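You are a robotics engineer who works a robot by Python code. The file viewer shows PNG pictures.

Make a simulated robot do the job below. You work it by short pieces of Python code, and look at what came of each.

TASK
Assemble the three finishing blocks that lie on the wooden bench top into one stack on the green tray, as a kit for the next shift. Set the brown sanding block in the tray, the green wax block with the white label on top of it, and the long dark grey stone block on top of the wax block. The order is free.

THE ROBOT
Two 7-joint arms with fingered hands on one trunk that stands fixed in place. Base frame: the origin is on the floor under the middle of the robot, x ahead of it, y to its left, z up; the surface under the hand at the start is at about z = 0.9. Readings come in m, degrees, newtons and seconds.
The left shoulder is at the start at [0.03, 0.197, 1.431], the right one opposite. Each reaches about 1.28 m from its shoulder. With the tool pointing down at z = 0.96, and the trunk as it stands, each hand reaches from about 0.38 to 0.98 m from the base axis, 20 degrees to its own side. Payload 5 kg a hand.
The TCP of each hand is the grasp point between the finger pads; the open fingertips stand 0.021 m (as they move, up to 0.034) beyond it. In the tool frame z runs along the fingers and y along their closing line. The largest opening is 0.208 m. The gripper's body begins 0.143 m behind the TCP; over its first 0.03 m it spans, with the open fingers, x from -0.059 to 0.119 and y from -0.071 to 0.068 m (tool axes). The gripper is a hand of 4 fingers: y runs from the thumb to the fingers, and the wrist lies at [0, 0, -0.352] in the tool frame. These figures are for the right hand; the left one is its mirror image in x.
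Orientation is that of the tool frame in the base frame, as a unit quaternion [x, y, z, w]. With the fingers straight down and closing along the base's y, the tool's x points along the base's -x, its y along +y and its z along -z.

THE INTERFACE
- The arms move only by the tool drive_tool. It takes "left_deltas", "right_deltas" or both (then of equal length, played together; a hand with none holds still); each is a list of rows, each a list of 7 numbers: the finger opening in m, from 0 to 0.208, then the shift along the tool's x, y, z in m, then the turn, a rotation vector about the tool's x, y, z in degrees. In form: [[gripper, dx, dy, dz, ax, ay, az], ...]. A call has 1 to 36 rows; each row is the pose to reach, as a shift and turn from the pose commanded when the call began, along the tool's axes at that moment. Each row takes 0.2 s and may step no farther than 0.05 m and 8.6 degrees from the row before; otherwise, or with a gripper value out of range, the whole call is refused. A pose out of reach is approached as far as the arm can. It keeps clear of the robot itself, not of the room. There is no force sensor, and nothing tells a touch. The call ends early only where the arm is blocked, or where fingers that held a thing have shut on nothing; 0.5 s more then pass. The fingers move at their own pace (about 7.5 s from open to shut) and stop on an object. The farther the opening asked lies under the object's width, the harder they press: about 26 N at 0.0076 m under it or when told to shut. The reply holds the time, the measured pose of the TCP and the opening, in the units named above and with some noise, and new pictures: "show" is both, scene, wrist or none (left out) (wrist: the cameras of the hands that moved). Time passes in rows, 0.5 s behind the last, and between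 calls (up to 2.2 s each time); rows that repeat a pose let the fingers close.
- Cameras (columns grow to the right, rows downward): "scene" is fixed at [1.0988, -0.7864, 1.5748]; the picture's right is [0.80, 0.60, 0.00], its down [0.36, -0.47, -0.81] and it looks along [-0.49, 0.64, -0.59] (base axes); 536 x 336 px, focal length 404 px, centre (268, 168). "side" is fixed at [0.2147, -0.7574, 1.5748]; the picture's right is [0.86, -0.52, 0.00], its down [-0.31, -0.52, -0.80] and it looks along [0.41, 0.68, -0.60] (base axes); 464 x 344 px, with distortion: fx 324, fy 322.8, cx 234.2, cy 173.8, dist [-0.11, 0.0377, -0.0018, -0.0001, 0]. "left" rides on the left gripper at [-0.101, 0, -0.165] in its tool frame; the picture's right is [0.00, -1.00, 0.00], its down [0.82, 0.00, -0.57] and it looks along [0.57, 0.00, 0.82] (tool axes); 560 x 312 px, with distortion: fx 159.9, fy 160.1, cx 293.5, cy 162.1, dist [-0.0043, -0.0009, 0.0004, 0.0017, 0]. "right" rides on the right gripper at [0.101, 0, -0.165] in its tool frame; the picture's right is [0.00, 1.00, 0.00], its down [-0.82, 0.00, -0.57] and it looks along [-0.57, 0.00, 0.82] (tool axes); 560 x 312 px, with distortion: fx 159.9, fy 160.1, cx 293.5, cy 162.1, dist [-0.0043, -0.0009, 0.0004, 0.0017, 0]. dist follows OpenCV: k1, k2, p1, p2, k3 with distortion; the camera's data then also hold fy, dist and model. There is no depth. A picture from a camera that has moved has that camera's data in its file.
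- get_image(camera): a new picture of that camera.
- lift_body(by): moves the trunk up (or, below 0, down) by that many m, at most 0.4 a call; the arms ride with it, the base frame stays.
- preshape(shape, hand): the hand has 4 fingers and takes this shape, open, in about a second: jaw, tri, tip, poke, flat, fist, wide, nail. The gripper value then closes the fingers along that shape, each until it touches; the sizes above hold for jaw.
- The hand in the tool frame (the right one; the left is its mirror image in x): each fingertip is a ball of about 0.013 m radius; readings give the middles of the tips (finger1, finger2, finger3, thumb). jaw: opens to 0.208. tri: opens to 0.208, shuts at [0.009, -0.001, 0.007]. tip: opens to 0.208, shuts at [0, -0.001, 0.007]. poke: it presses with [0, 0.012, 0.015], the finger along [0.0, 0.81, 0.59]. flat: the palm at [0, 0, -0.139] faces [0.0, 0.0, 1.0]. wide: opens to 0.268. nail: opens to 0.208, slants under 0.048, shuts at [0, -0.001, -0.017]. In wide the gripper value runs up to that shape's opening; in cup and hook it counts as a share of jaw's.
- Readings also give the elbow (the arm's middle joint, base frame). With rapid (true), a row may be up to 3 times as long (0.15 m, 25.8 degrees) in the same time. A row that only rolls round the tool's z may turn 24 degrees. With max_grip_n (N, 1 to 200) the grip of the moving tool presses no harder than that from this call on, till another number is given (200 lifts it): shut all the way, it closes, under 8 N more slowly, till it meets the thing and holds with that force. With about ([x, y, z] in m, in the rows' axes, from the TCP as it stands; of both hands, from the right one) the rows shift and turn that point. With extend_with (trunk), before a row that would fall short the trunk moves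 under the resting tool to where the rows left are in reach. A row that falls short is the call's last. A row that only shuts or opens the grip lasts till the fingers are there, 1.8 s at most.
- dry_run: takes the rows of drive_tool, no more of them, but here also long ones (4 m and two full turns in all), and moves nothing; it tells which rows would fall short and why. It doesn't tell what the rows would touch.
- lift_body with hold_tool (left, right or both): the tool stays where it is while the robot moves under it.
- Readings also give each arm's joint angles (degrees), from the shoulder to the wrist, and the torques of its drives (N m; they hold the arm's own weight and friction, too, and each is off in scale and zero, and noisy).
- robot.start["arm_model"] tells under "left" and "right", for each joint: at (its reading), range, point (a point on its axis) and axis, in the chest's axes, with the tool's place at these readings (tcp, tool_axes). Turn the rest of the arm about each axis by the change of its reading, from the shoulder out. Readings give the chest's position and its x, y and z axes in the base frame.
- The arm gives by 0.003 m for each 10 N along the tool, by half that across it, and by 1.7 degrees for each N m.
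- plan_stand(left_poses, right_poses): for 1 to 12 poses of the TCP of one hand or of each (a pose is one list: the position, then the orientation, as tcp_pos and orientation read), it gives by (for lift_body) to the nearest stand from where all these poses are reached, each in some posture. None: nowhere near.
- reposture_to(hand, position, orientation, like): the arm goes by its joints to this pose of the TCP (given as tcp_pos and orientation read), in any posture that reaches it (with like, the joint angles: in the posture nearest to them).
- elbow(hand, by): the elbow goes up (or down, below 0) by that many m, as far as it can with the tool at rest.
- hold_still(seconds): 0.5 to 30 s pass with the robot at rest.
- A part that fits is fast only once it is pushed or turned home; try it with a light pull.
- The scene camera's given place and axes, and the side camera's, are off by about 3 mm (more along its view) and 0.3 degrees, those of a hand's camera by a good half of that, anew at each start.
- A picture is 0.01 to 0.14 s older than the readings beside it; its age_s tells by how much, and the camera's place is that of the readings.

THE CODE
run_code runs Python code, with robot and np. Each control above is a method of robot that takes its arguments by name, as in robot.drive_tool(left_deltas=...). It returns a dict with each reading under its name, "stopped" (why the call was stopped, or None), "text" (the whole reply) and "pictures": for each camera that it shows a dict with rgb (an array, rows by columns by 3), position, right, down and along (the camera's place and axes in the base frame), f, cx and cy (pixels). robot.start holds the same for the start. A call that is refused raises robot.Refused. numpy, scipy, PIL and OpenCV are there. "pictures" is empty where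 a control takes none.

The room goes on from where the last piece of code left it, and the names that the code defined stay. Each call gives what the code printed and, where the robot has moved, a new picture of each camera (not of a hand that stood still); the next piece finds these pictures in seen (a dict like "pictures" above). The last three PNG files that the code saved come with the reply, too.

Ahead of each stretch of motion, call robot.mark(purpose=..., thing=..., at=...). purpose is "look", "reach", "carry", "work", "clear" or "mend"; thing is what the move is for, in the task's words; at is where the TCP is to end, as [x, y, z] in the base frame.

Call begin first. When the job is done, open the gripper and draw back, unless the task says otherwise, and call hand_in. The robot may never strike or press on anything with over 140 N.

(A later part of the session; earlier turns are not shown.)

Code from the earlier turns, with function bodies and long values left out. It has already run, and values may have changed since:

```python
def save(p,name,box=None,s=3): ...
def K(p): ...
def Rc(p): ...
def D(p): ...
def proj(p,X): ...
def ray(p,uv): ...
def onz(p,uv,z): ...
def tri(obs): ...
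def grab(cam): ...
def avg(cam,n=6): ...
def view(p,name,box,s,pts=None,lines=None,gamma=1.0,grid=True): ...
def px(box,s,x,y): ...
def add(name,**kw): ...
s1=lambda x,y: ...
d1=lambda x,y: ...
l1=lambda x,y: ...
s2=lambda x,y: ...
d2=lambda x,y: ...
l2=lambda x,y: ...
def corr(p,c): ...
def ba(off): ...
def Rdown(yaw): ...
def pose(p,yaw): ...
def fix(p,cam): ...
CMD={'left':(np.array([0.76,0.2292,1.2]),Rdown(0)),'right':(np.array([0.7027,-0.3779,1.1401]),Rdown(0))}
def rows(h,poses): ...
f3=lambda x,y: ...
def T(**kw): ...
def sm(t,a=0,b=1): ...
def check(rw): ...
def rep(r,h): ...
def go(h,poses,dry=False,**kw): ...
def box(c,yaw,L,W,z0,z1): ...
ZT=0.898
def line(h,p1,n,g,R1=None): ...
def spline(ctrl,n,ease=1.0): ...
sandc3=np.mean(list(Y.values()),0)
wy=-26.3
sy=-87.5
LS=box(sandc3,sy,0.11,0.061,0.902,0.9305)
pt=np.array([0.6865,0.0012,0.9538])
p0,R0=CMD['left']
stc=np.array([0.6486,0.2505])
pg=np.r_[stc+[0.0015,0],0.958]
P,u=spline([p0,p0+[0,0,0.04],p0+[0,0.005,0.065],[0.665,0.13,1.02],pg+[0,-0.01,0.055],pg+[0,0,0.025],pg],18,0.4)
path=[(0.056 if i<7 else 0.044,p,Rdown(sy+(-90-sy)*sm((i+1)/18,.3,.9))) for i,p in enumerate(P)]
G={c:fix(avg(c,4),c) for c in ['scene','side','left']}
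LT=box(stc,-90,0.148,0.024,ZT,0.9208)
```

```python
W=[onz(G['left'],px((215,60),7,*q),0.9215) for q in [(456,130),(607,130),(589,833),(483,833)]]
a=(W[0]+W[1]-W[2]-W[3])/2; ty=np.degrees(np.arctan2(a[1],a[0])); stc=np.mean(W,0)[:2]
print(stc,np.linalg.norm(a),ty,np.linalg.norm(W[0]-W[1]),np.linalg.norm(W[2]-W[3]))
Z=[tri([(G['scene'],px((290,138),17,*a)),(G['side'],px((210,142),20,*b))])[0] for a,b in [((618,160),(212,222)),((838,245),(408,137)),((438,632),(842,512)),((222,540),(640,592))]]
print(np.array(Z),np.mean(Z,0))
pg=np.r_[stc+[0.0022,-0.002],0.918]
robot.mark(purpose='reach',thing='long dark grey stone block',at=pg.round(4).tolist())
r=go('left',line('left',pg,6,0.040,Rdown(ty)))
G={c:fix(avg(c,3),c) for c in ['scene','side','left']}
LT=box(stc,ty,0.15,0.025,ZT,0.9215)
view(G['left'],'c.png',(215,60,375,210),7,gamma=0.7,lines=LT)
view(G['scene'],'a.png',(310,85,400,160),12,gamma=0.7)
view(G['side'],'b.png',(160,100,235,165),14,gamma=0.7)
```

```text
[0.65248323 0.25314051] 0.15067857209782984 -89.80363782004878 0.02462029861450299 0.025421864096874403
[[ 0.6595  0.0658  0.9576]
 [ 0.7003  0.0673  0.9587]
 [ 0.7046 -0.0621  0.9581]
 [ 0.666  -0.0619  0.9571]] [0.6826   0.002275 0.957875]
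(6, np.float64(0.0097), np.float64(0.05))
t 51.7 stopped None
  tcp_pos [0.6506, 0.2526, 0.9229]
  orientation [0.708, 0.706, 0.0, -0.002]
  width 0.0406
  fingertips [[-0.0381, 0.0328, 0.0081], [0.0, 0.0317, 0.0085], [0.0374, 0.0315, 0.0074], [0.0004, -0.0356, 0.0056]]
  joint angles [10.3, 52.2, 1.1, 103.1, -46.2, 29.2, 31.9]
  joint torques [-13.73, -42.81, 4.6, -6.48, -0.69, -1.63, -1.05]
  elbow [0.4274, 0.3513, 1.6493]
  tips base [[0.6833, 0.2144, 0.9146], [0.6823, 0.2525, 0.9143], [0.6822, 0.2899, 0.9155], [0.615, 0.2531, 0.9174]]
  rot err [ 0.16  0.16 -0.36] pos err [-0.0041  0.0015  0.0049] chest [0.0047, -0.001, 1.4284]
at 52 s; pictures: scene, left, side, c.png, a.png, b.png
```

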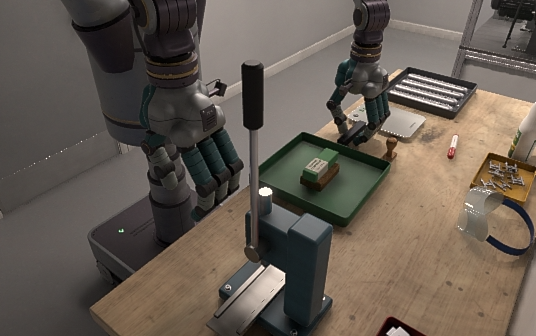

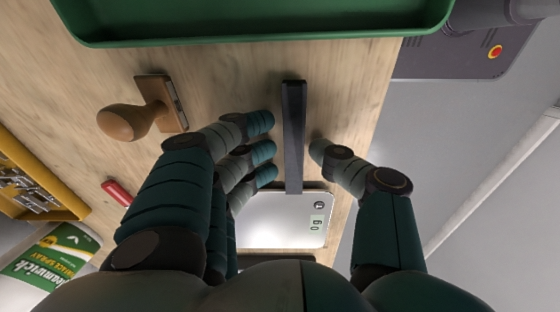

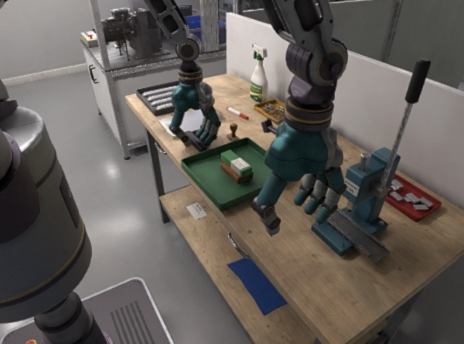

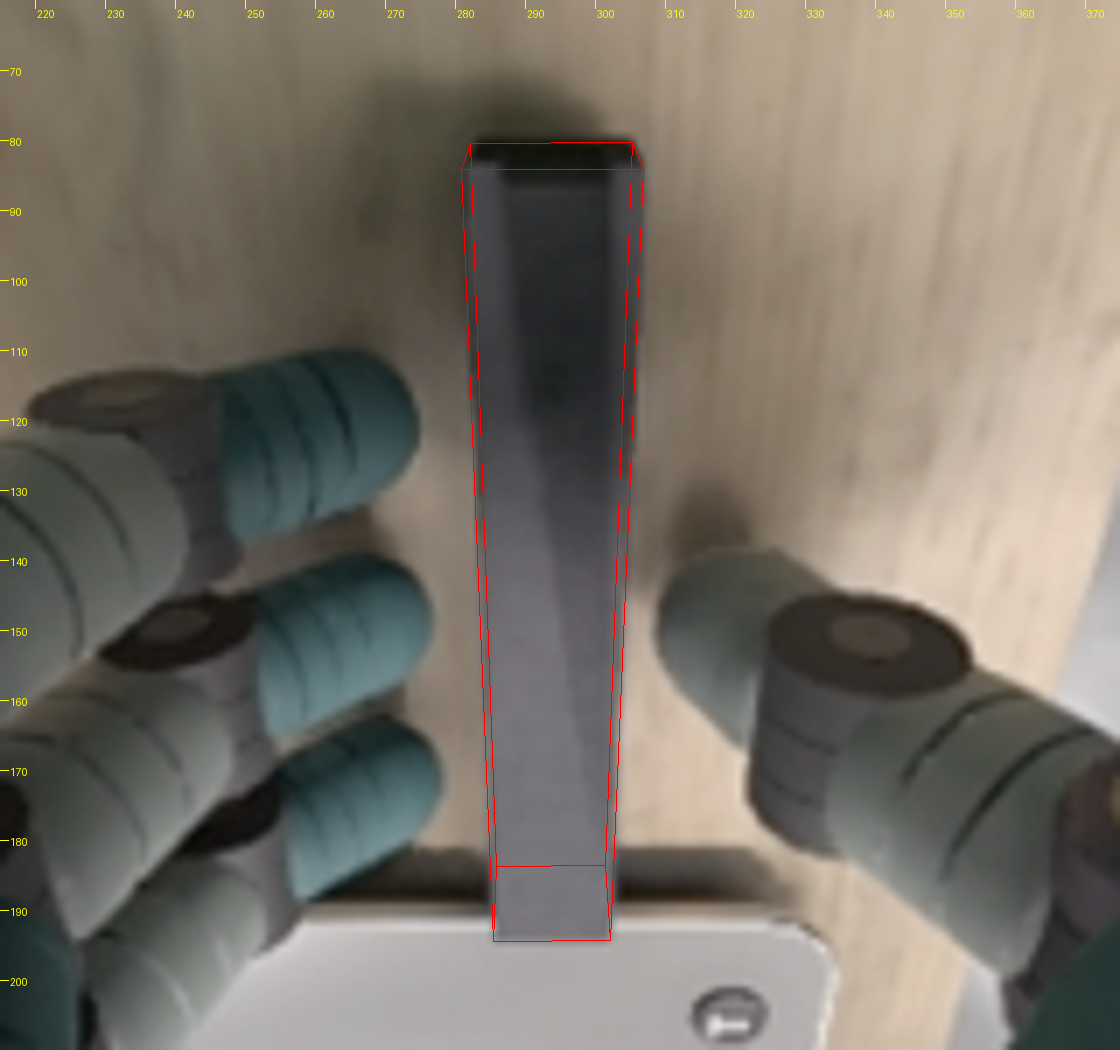

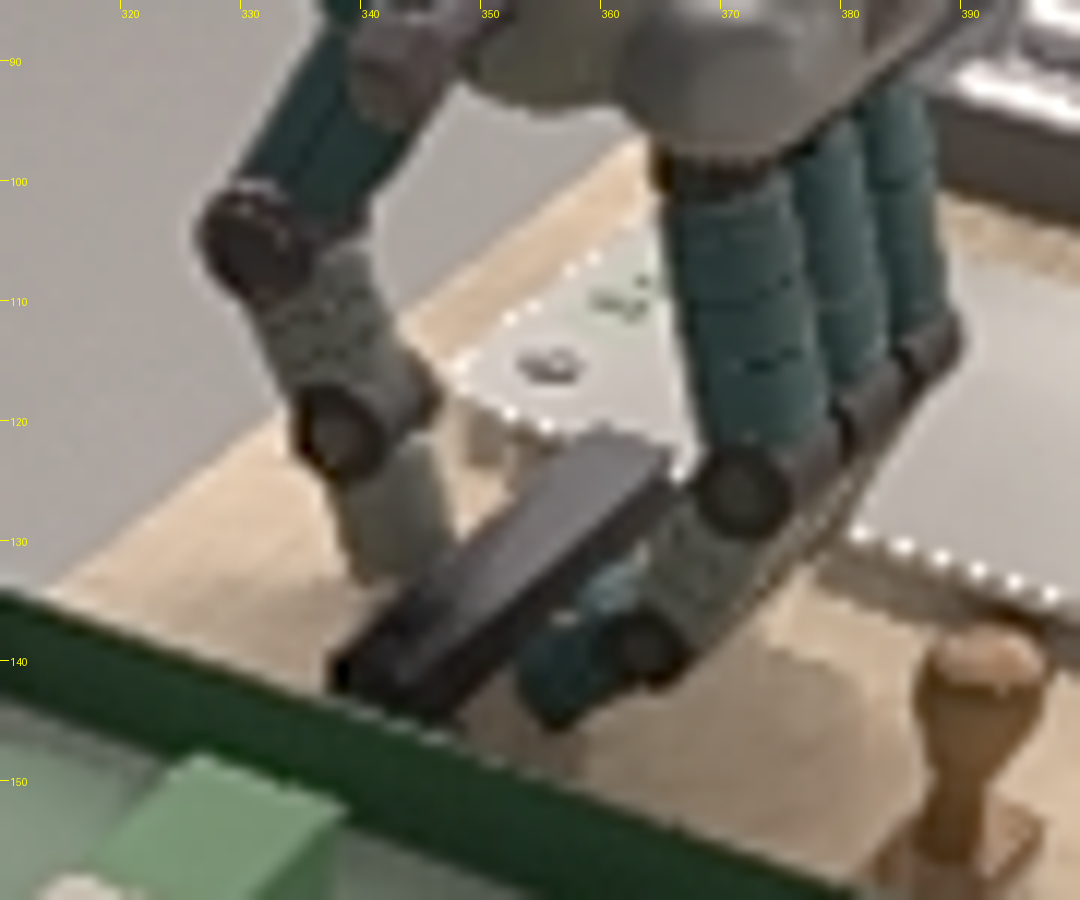

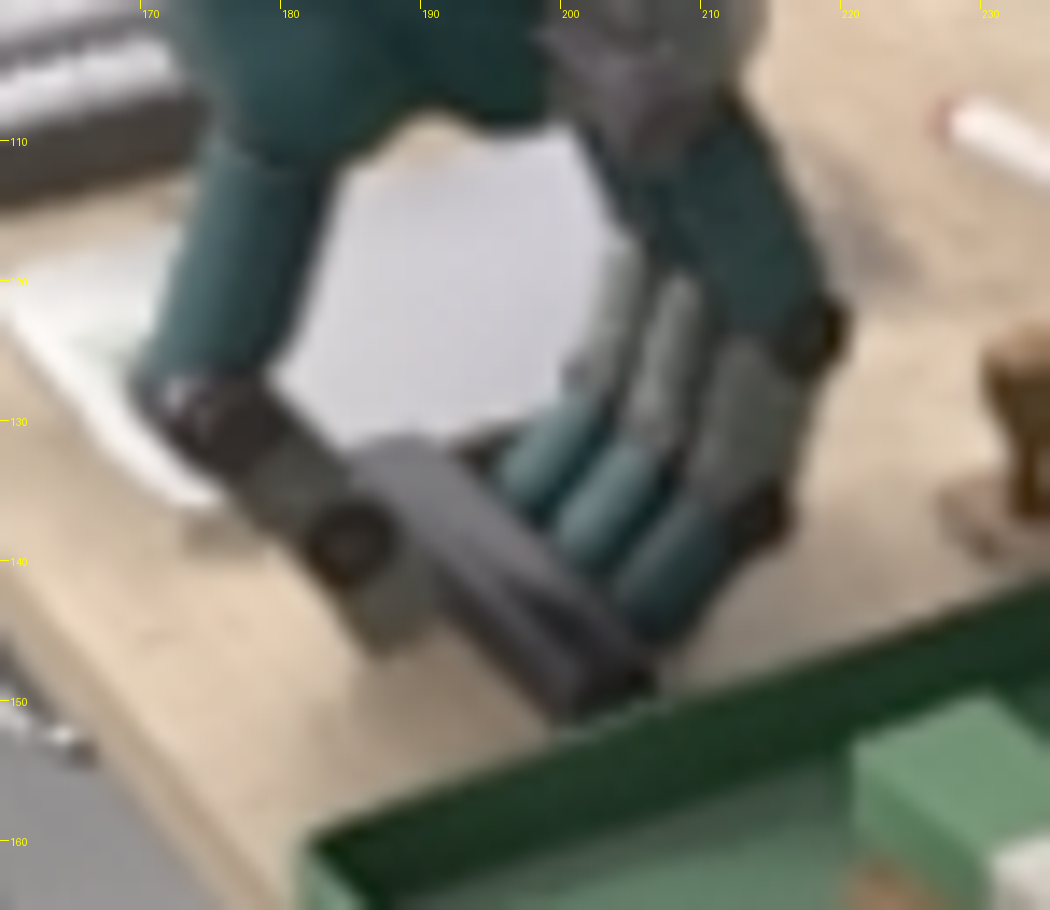

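```python
p0,R0=CMD['left']; p1=p0+[-0.001,0,0.0028]
r=go('left',[(0.040,p1,R0),(0.018,p1,R0)],max_grip_n=15)
G={c:fix(avg(c,3),c) for c in ['scene','side','left']}
view(G['left'],'c.png',(215,60,375,210),7,gamma=0.7,lines=LT)
view(G['scene'],'a.png',(310,85,400,160),12,gamma=0.7)
view(G['side'],'b.png',(160,100,235,165),14,gamma=0.7)
rgs=r;GS=G
```

```text
(2, np.float64(0.003), np.float64(0.0))
t 52.9 stopped None
  tcp_pos [0.6516, 0.2512, 0.9223]
  orientation [0.705, 0.709, 0.001, 0.001]
  width 0.0279
  fingertips [[-0.0367, 0.0249, 0.0075], [-0.0004, 0.0244, 0.0073], [0.0371, 0.0245, 0.0078], [0.0005, -0.0235, 0.0037]]
  joint angles [10.0, 51.9, 0.5, 103.8, -46.6, 28.2, 32.8]
  joint torques [-16.9, -46.65, 4.61, -8.13, -0.44, -0.46, -0.99]
  elbow [0.4294, 0.3527, 1.651]
  tips base [[0.6767, 0.2146, 0.9149], [0.676, 0.2509, 0.9151], [0.6759, 0.2884, 0.9146], [0.6281, 0.2516, 0.9185]]
  rot err [ 0.   -0.16  0.13] pos err [-0.0021  0.0001  0.0015] chest [0.006, 0.0, 1.4292]
at 53 s; pictures: scene, left, side, c.png, a.png, b.png
```

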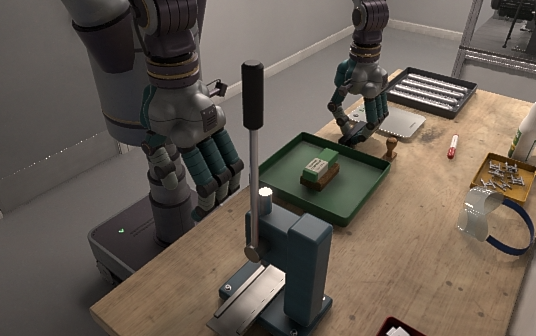

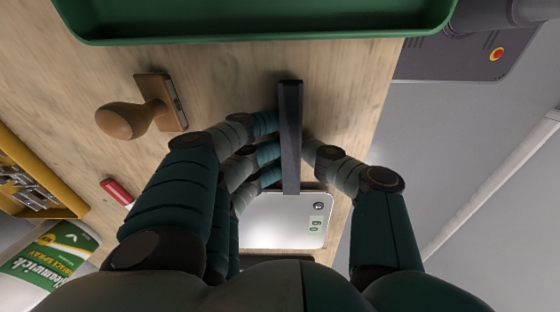

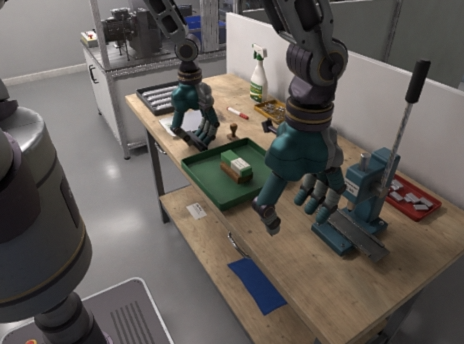

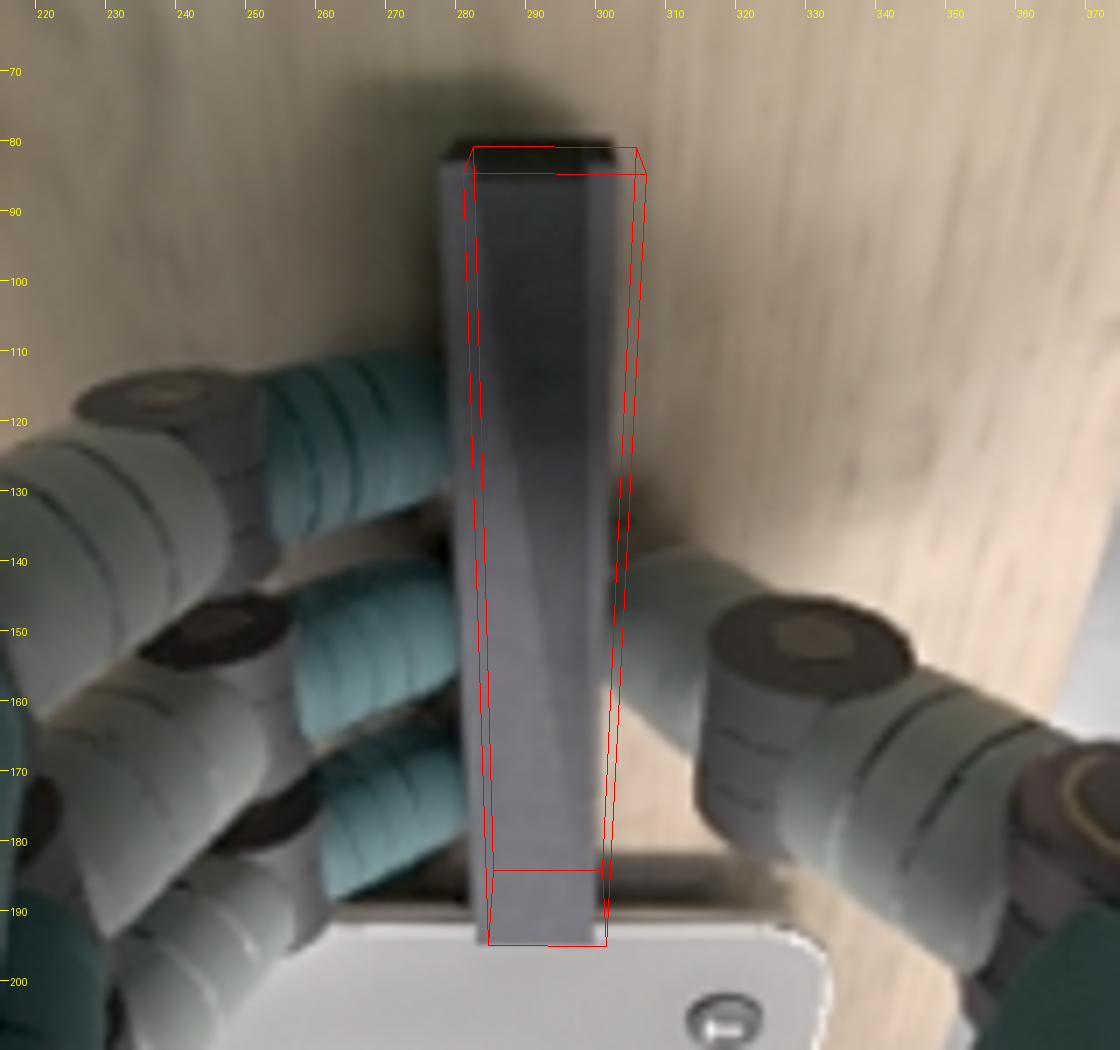

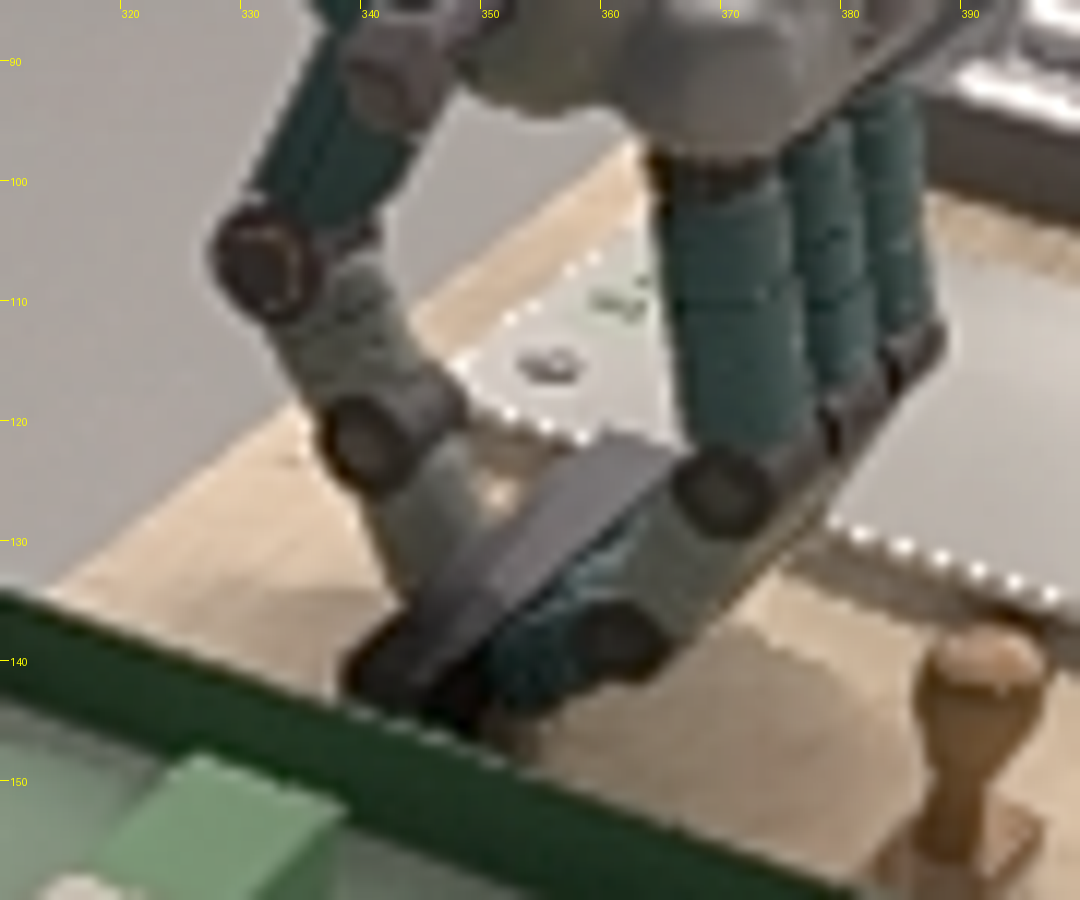

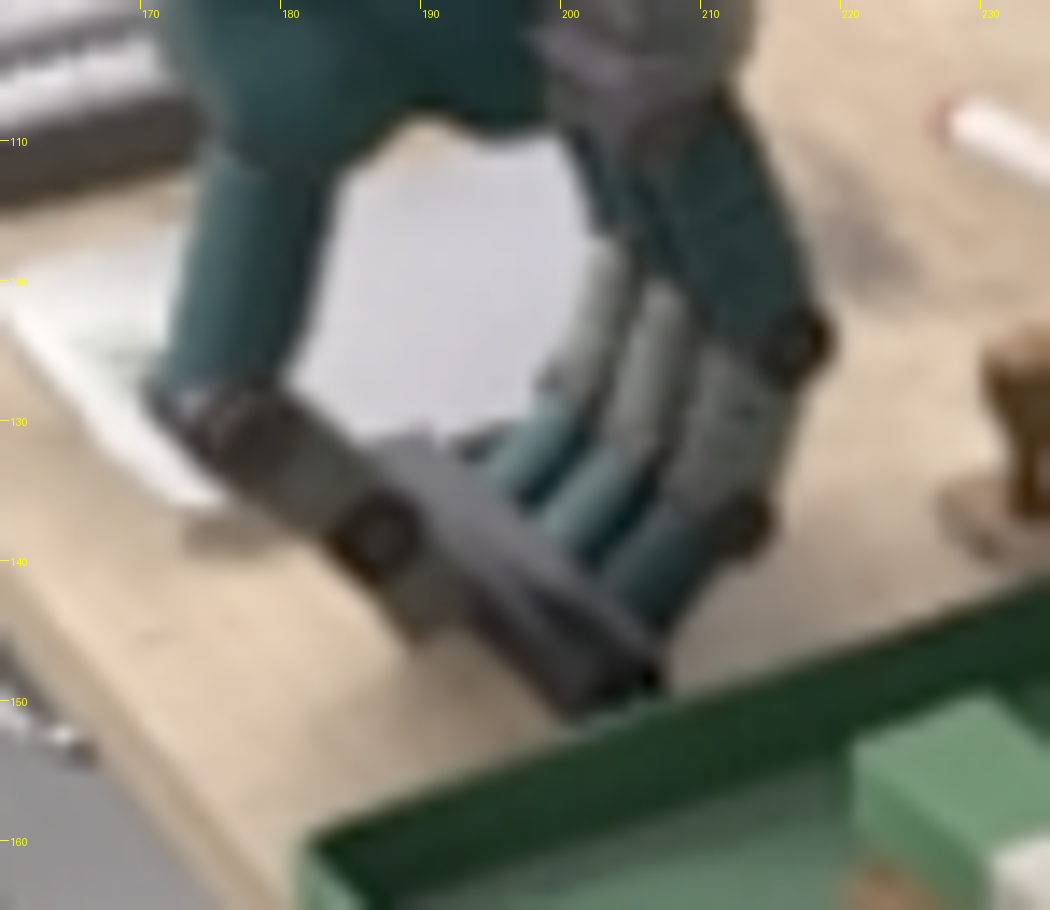

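```python
p0,R0=CMD['left']
robot.mark(purpose='carry',thing='long dark grey stone block',at=[0.683,0.002,0.98])
r=go('left',line('left',p0+[0,-0.003,0.03],5,0.018))
G={c:fix(avg(c,3),c) for c in ['scene','side','left']}
view(G['left'],'c.png',(215,60,375,210),7,gamma=0.7)
view(G['scene'],'a.png',(310,85,400,160),12,gamma=0.7)
view(G['side'],'b.png',(160,100,235,165),14,gamma=0.7)
```

```text
(5, np.float64(0.0089), np.float64(0.0))
t 54.2 stopped None
  tcp_pos [0.6513, 0.2491, 0.9498]
  orientation [0.705, 0.709, 0.0, 0.0]
  width 0.0257
  fingertips [[-0.0376, 0.0251, 0.0078], [0.0005, 0.0241, 0.0075], [0.0369, 0.0236, 0.0087], [0.0005, -0.0235, 0.0037]]
  joint angles [9.7, 49.2, 1.6, 104.9, -45.1, 30.4, 31.9]
  joint torques [-17.7, -50.29, 6.2, -10.68, -0.48, -0.81, -0.87]
  elbow [0.417, 0.3541, 1.6723]
  tips base [[0.6766, 0.2116, 0.942], [0.6754, 0.2497, 0.9423], [0.6747, 0.2861, 0.9411], [0.6278, 0.2495, 0.9461]]
  rot err [0.   0.   0.13] pos err [-0.0024  0.001  -0.001 ] chest [0.006, 0.0001, 1.4292]
at 54 s; pictures: scene, left, side, c.png, a.png, b.png
```

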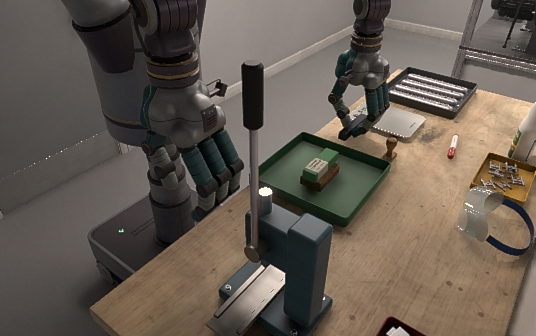

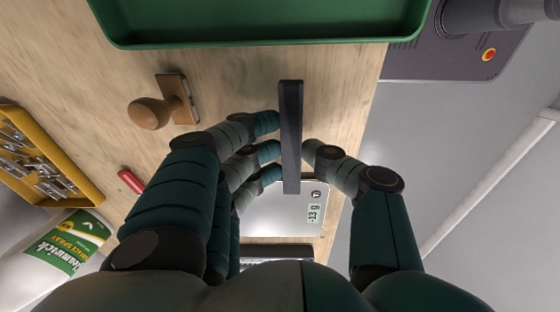

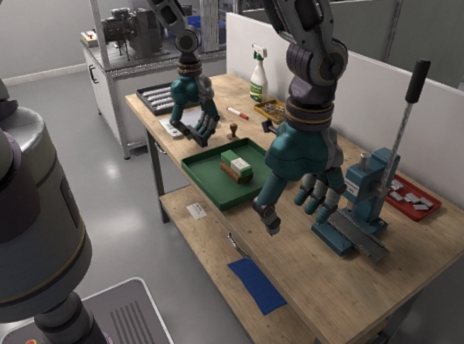

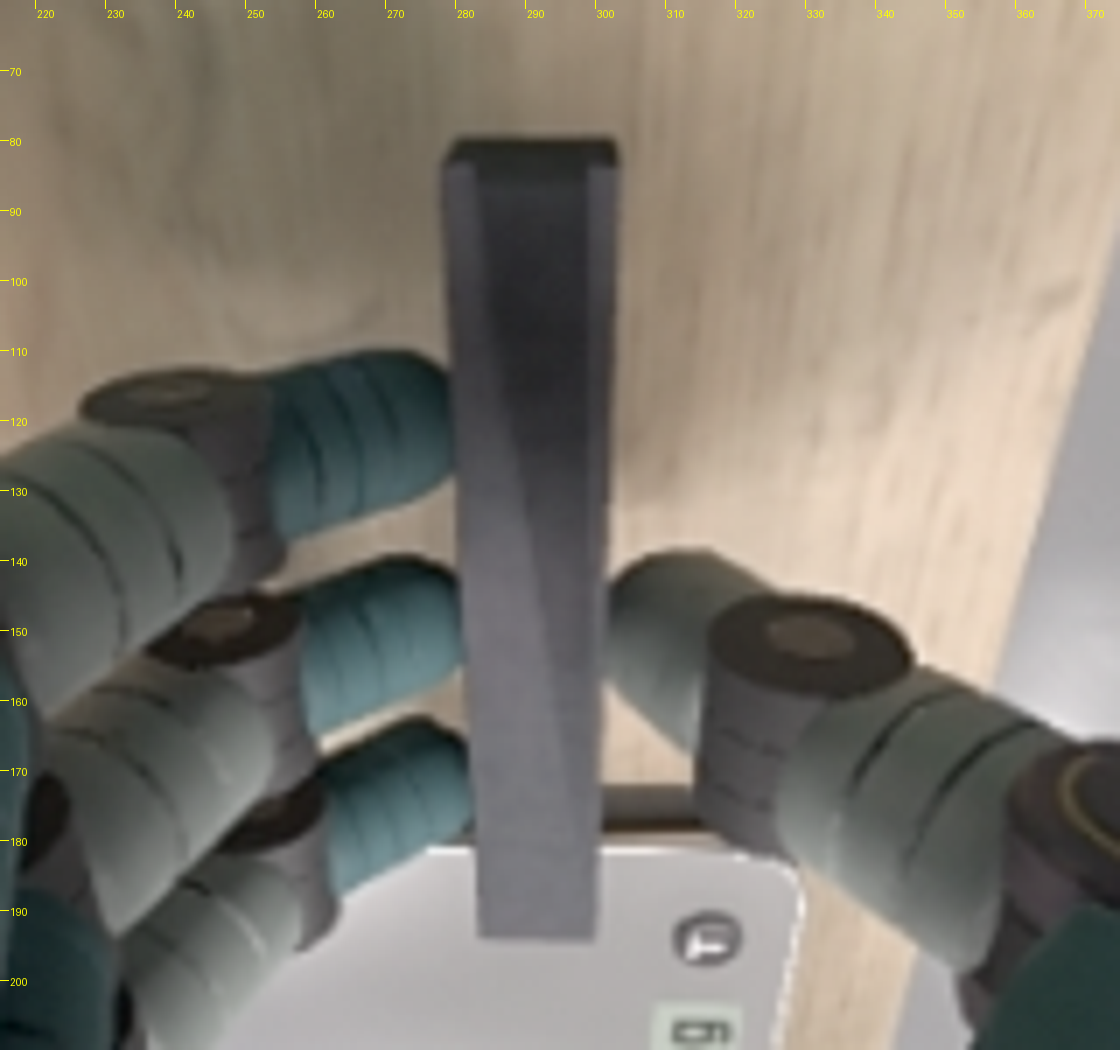

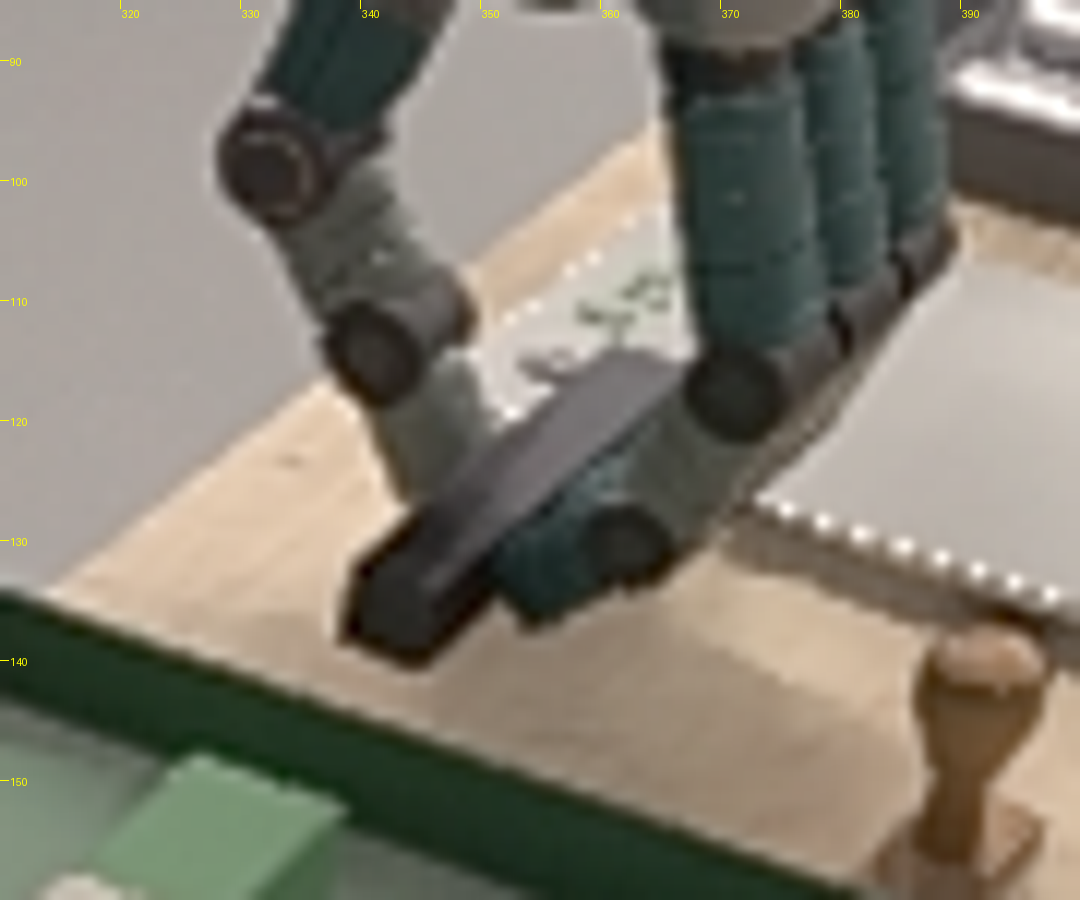

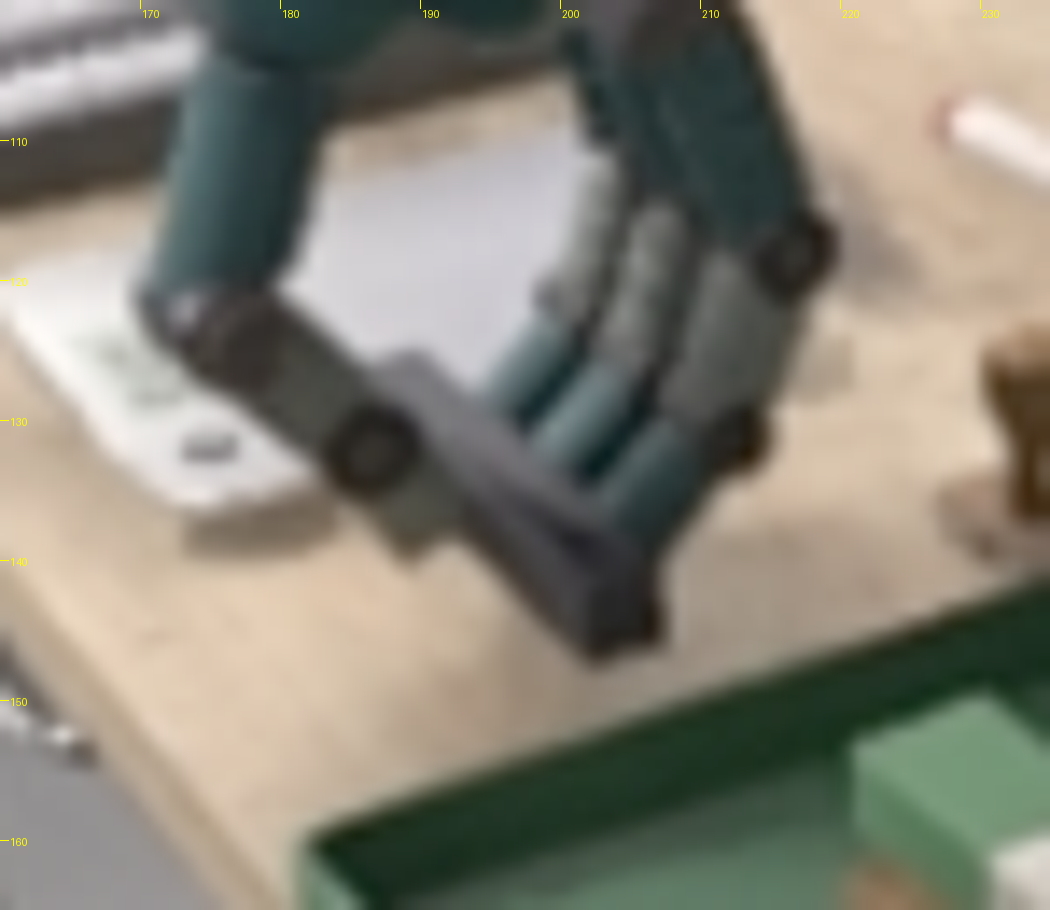

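```python
p0,R0=CMD['left']; pt=np.array([0.684,0.0,0.996])
P,u=spline([p0,p0+[0,-0.005,0.04],[0.66,0.19,1.022],[0.678,0.06,1.022],pt+[0,0.004,0.022],pt],17,0.4)
path=[(0.018,p,Rdown(ty+(sy-ty)*sm((i+1)/17,.2,.9))) for i,p in enumerate(P)]
print(P.round(3))
r=go('left',path)
G={c:fix(avg(c,3),c) for c in ['scene','side','left']}
view(G['left'],'c.png',(215,60,375,270),6,gamma=0.7)
view(G['scene'],'a.png',(280,100,380,200),11,gamma=0.7)
view(G['side'],'b.png',(195,120,285,195),12,gamma=0.7)
```

```text
[[0.654 0.248 0.953]
 [0.654 0.247 0.959]
 [0.654 0.244 0.97 ]
 [0.655 0.236 0.983]
 [0.656 0.222 0.997]
 [0.659 0.202 1.008]
 [0.662 0.177 1.015]
 [0.666 0.15  1.019]
 [0.669 0.121 1.021]
 [0.673 0.094 1.021]
 [0.676 0.068 1.021]
 [0.679 0.045 1.02 ]
 [0.682 0.025 1.017]
 [0.683 0.011 1.012]
 [0.684 0.003 1.004]
 [0.684 0.    0.998]
 [0.684 0.    0.996]]
(17, np.float64(0.0284), np.float64(0.29))
t 58.1 stopped None
  tcp_pos [0.6823, 0.0006, 0.9962]
  orientation [0.694, 0.72, -0.001, 0.001]
  width 0.0244
  fingertips [[-0.0373, 0.0242, 0.0081], [0.0005, 0.0241, 0.0075], [0.0369, 0.0236, 0.0087], [0.0005, -0.0235, 0.0037]]
  joint angles [-9.7, 56.2, 5.2, 96.2, -39.8, 39.0, 48.7]
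  joint torques [-17.11, -51.81, 6.27, -12.8, -0.69, -0.89, -0.91]
  elbow [0.4431, 0.2049, 1.6747]
  tips base [[0.7079, -0.0358, 0.9882], [0.7064, 0.002, 0.9887], [0.7045, 0.0383, 0.9874], [0.6588, 0.0002, 0.9925]]
  rot err [-0.16 -0.   -0.39] pos err [-0.0017  0.0006  0.0002] chest [0.0065, -0.0015, 1.4292]
at 58 s; pictures: scene, left, side, c.png, a.png, b.png
```

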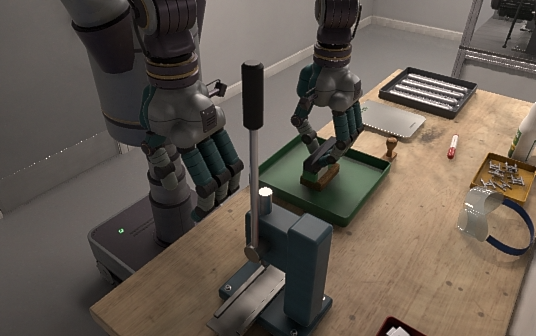

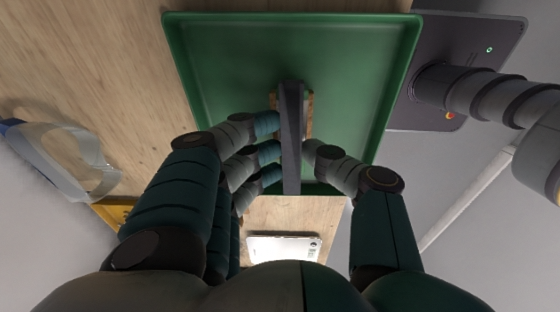

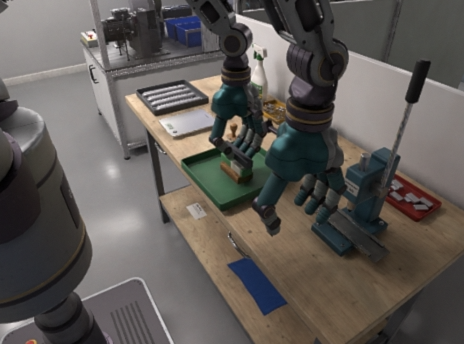

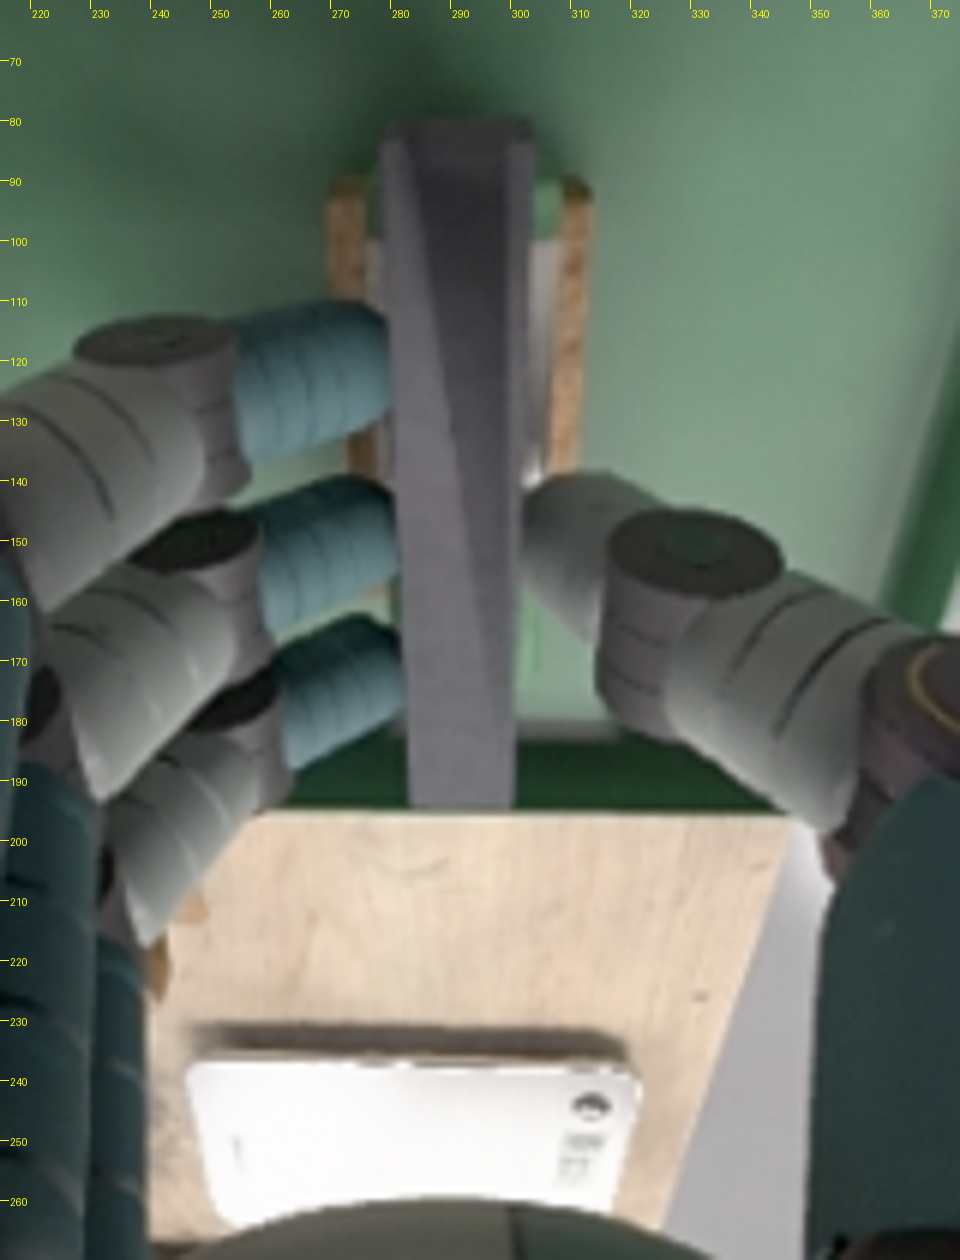

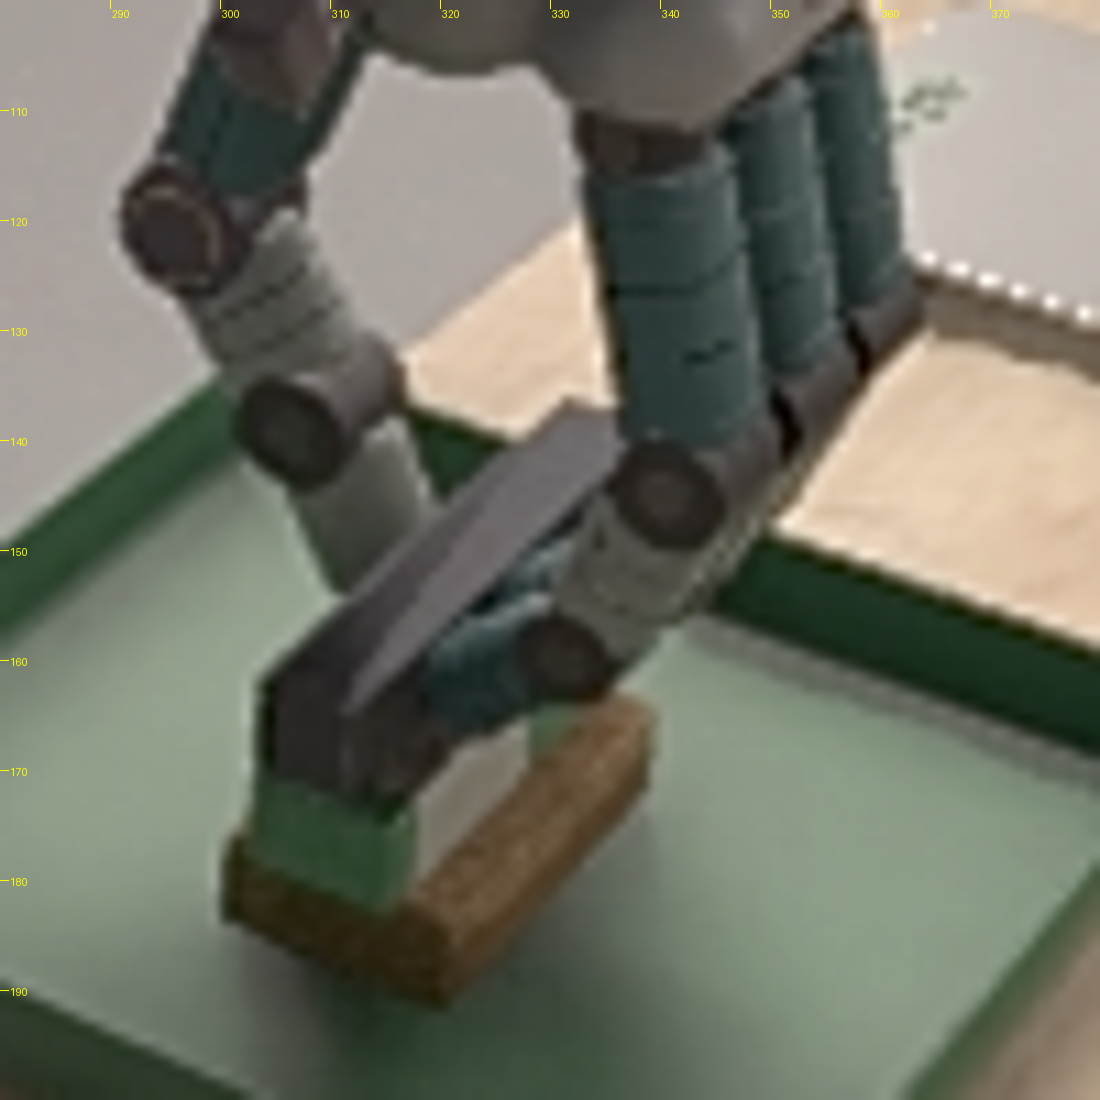

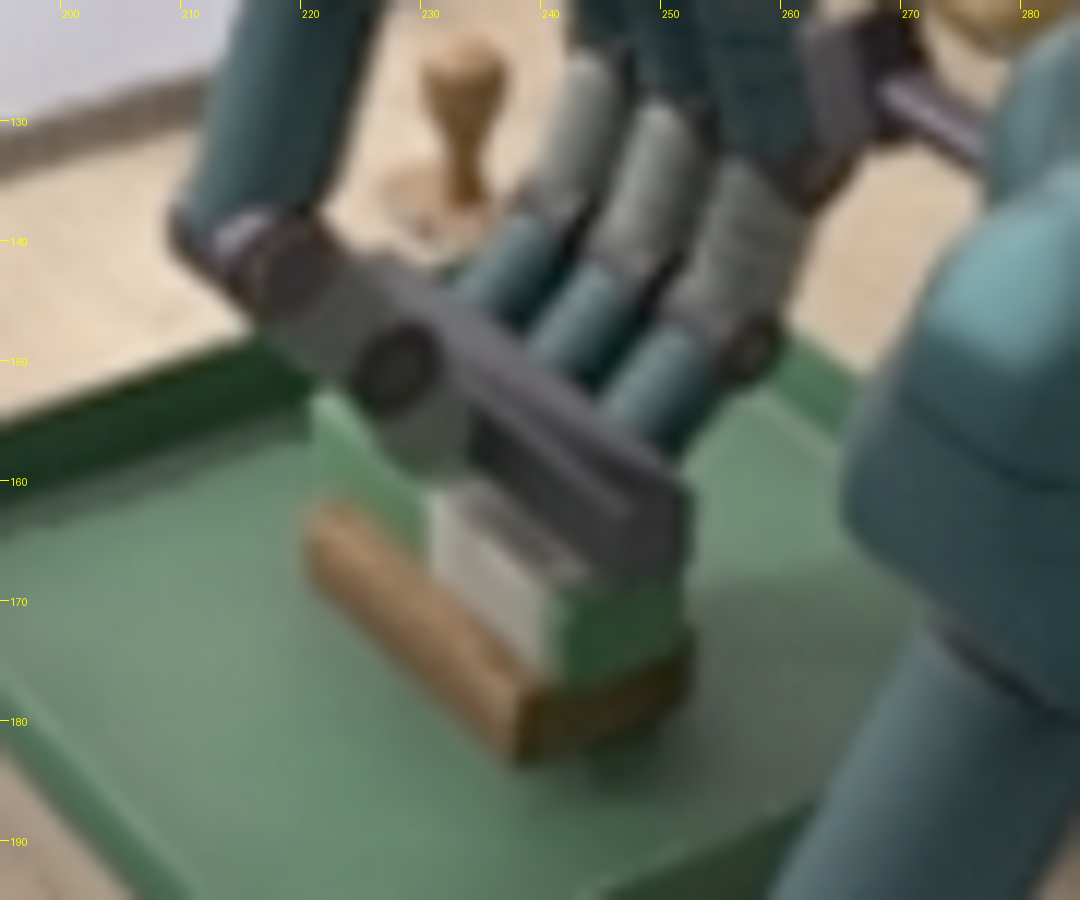

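```python
pt=np.array([0.683,0.0002,0.9788])
robot.mark(purpose='carry',thing='long dark grey stone block',at=pt.tolist())
r=go('left',line('left',pt,5,0.018))
G={c:fix(avg(c,3),c) for c in ['scene','side','left']}
view(G['left'],'c.png',(215,60,375,210),7,gamma=0.7)
view(G['scene'],'a.png',(280,100,380,200),11,gamma=0.7)
view(G['side'],'b.png',(195,120,285,195),12,gamma=0.7)
```

```text
(5, np.float64(0.0051), np.float64(0.0))
t 59.3 stopped None
  tcp_pos [0.6827, 0.001, 0.9836]
  orientation [0.69, 0.724, 0.001, 0.002]
  width 0.0247
  fingertips [[-0.0373, 0.0242, 0.0081], [0.0005, 0.0241, 0.0075], [0.0369, 0.0236, 0.0087], [0.0005, -0.0235, 0.0037]]
  joint angles [-9.9, 57.3, 4.5, 95.9, -40.0, 37.9, 49.4]
  joint torques [-15.97, -42.67, 4.63, -9.87, -0.84, -1.31, -0.83]
  elbow [0.4472, 0.2019, 1.6646]
  tips base [[0.7087, -0.0351, 0.9757], [0.7068, 0.0026, 0.9762], [0.7045, 0.039, 0.9749], [0.6592, 0.0004, 0.9798]]
  rot err [-0.08 -0.24  0.25] pos err [-0.0003  0.0008  0.0048] chest [0.0052, -0.0019, 1.4297]
at 59 s; pictures: scene, left, side, c.png, a.png, b.png
```

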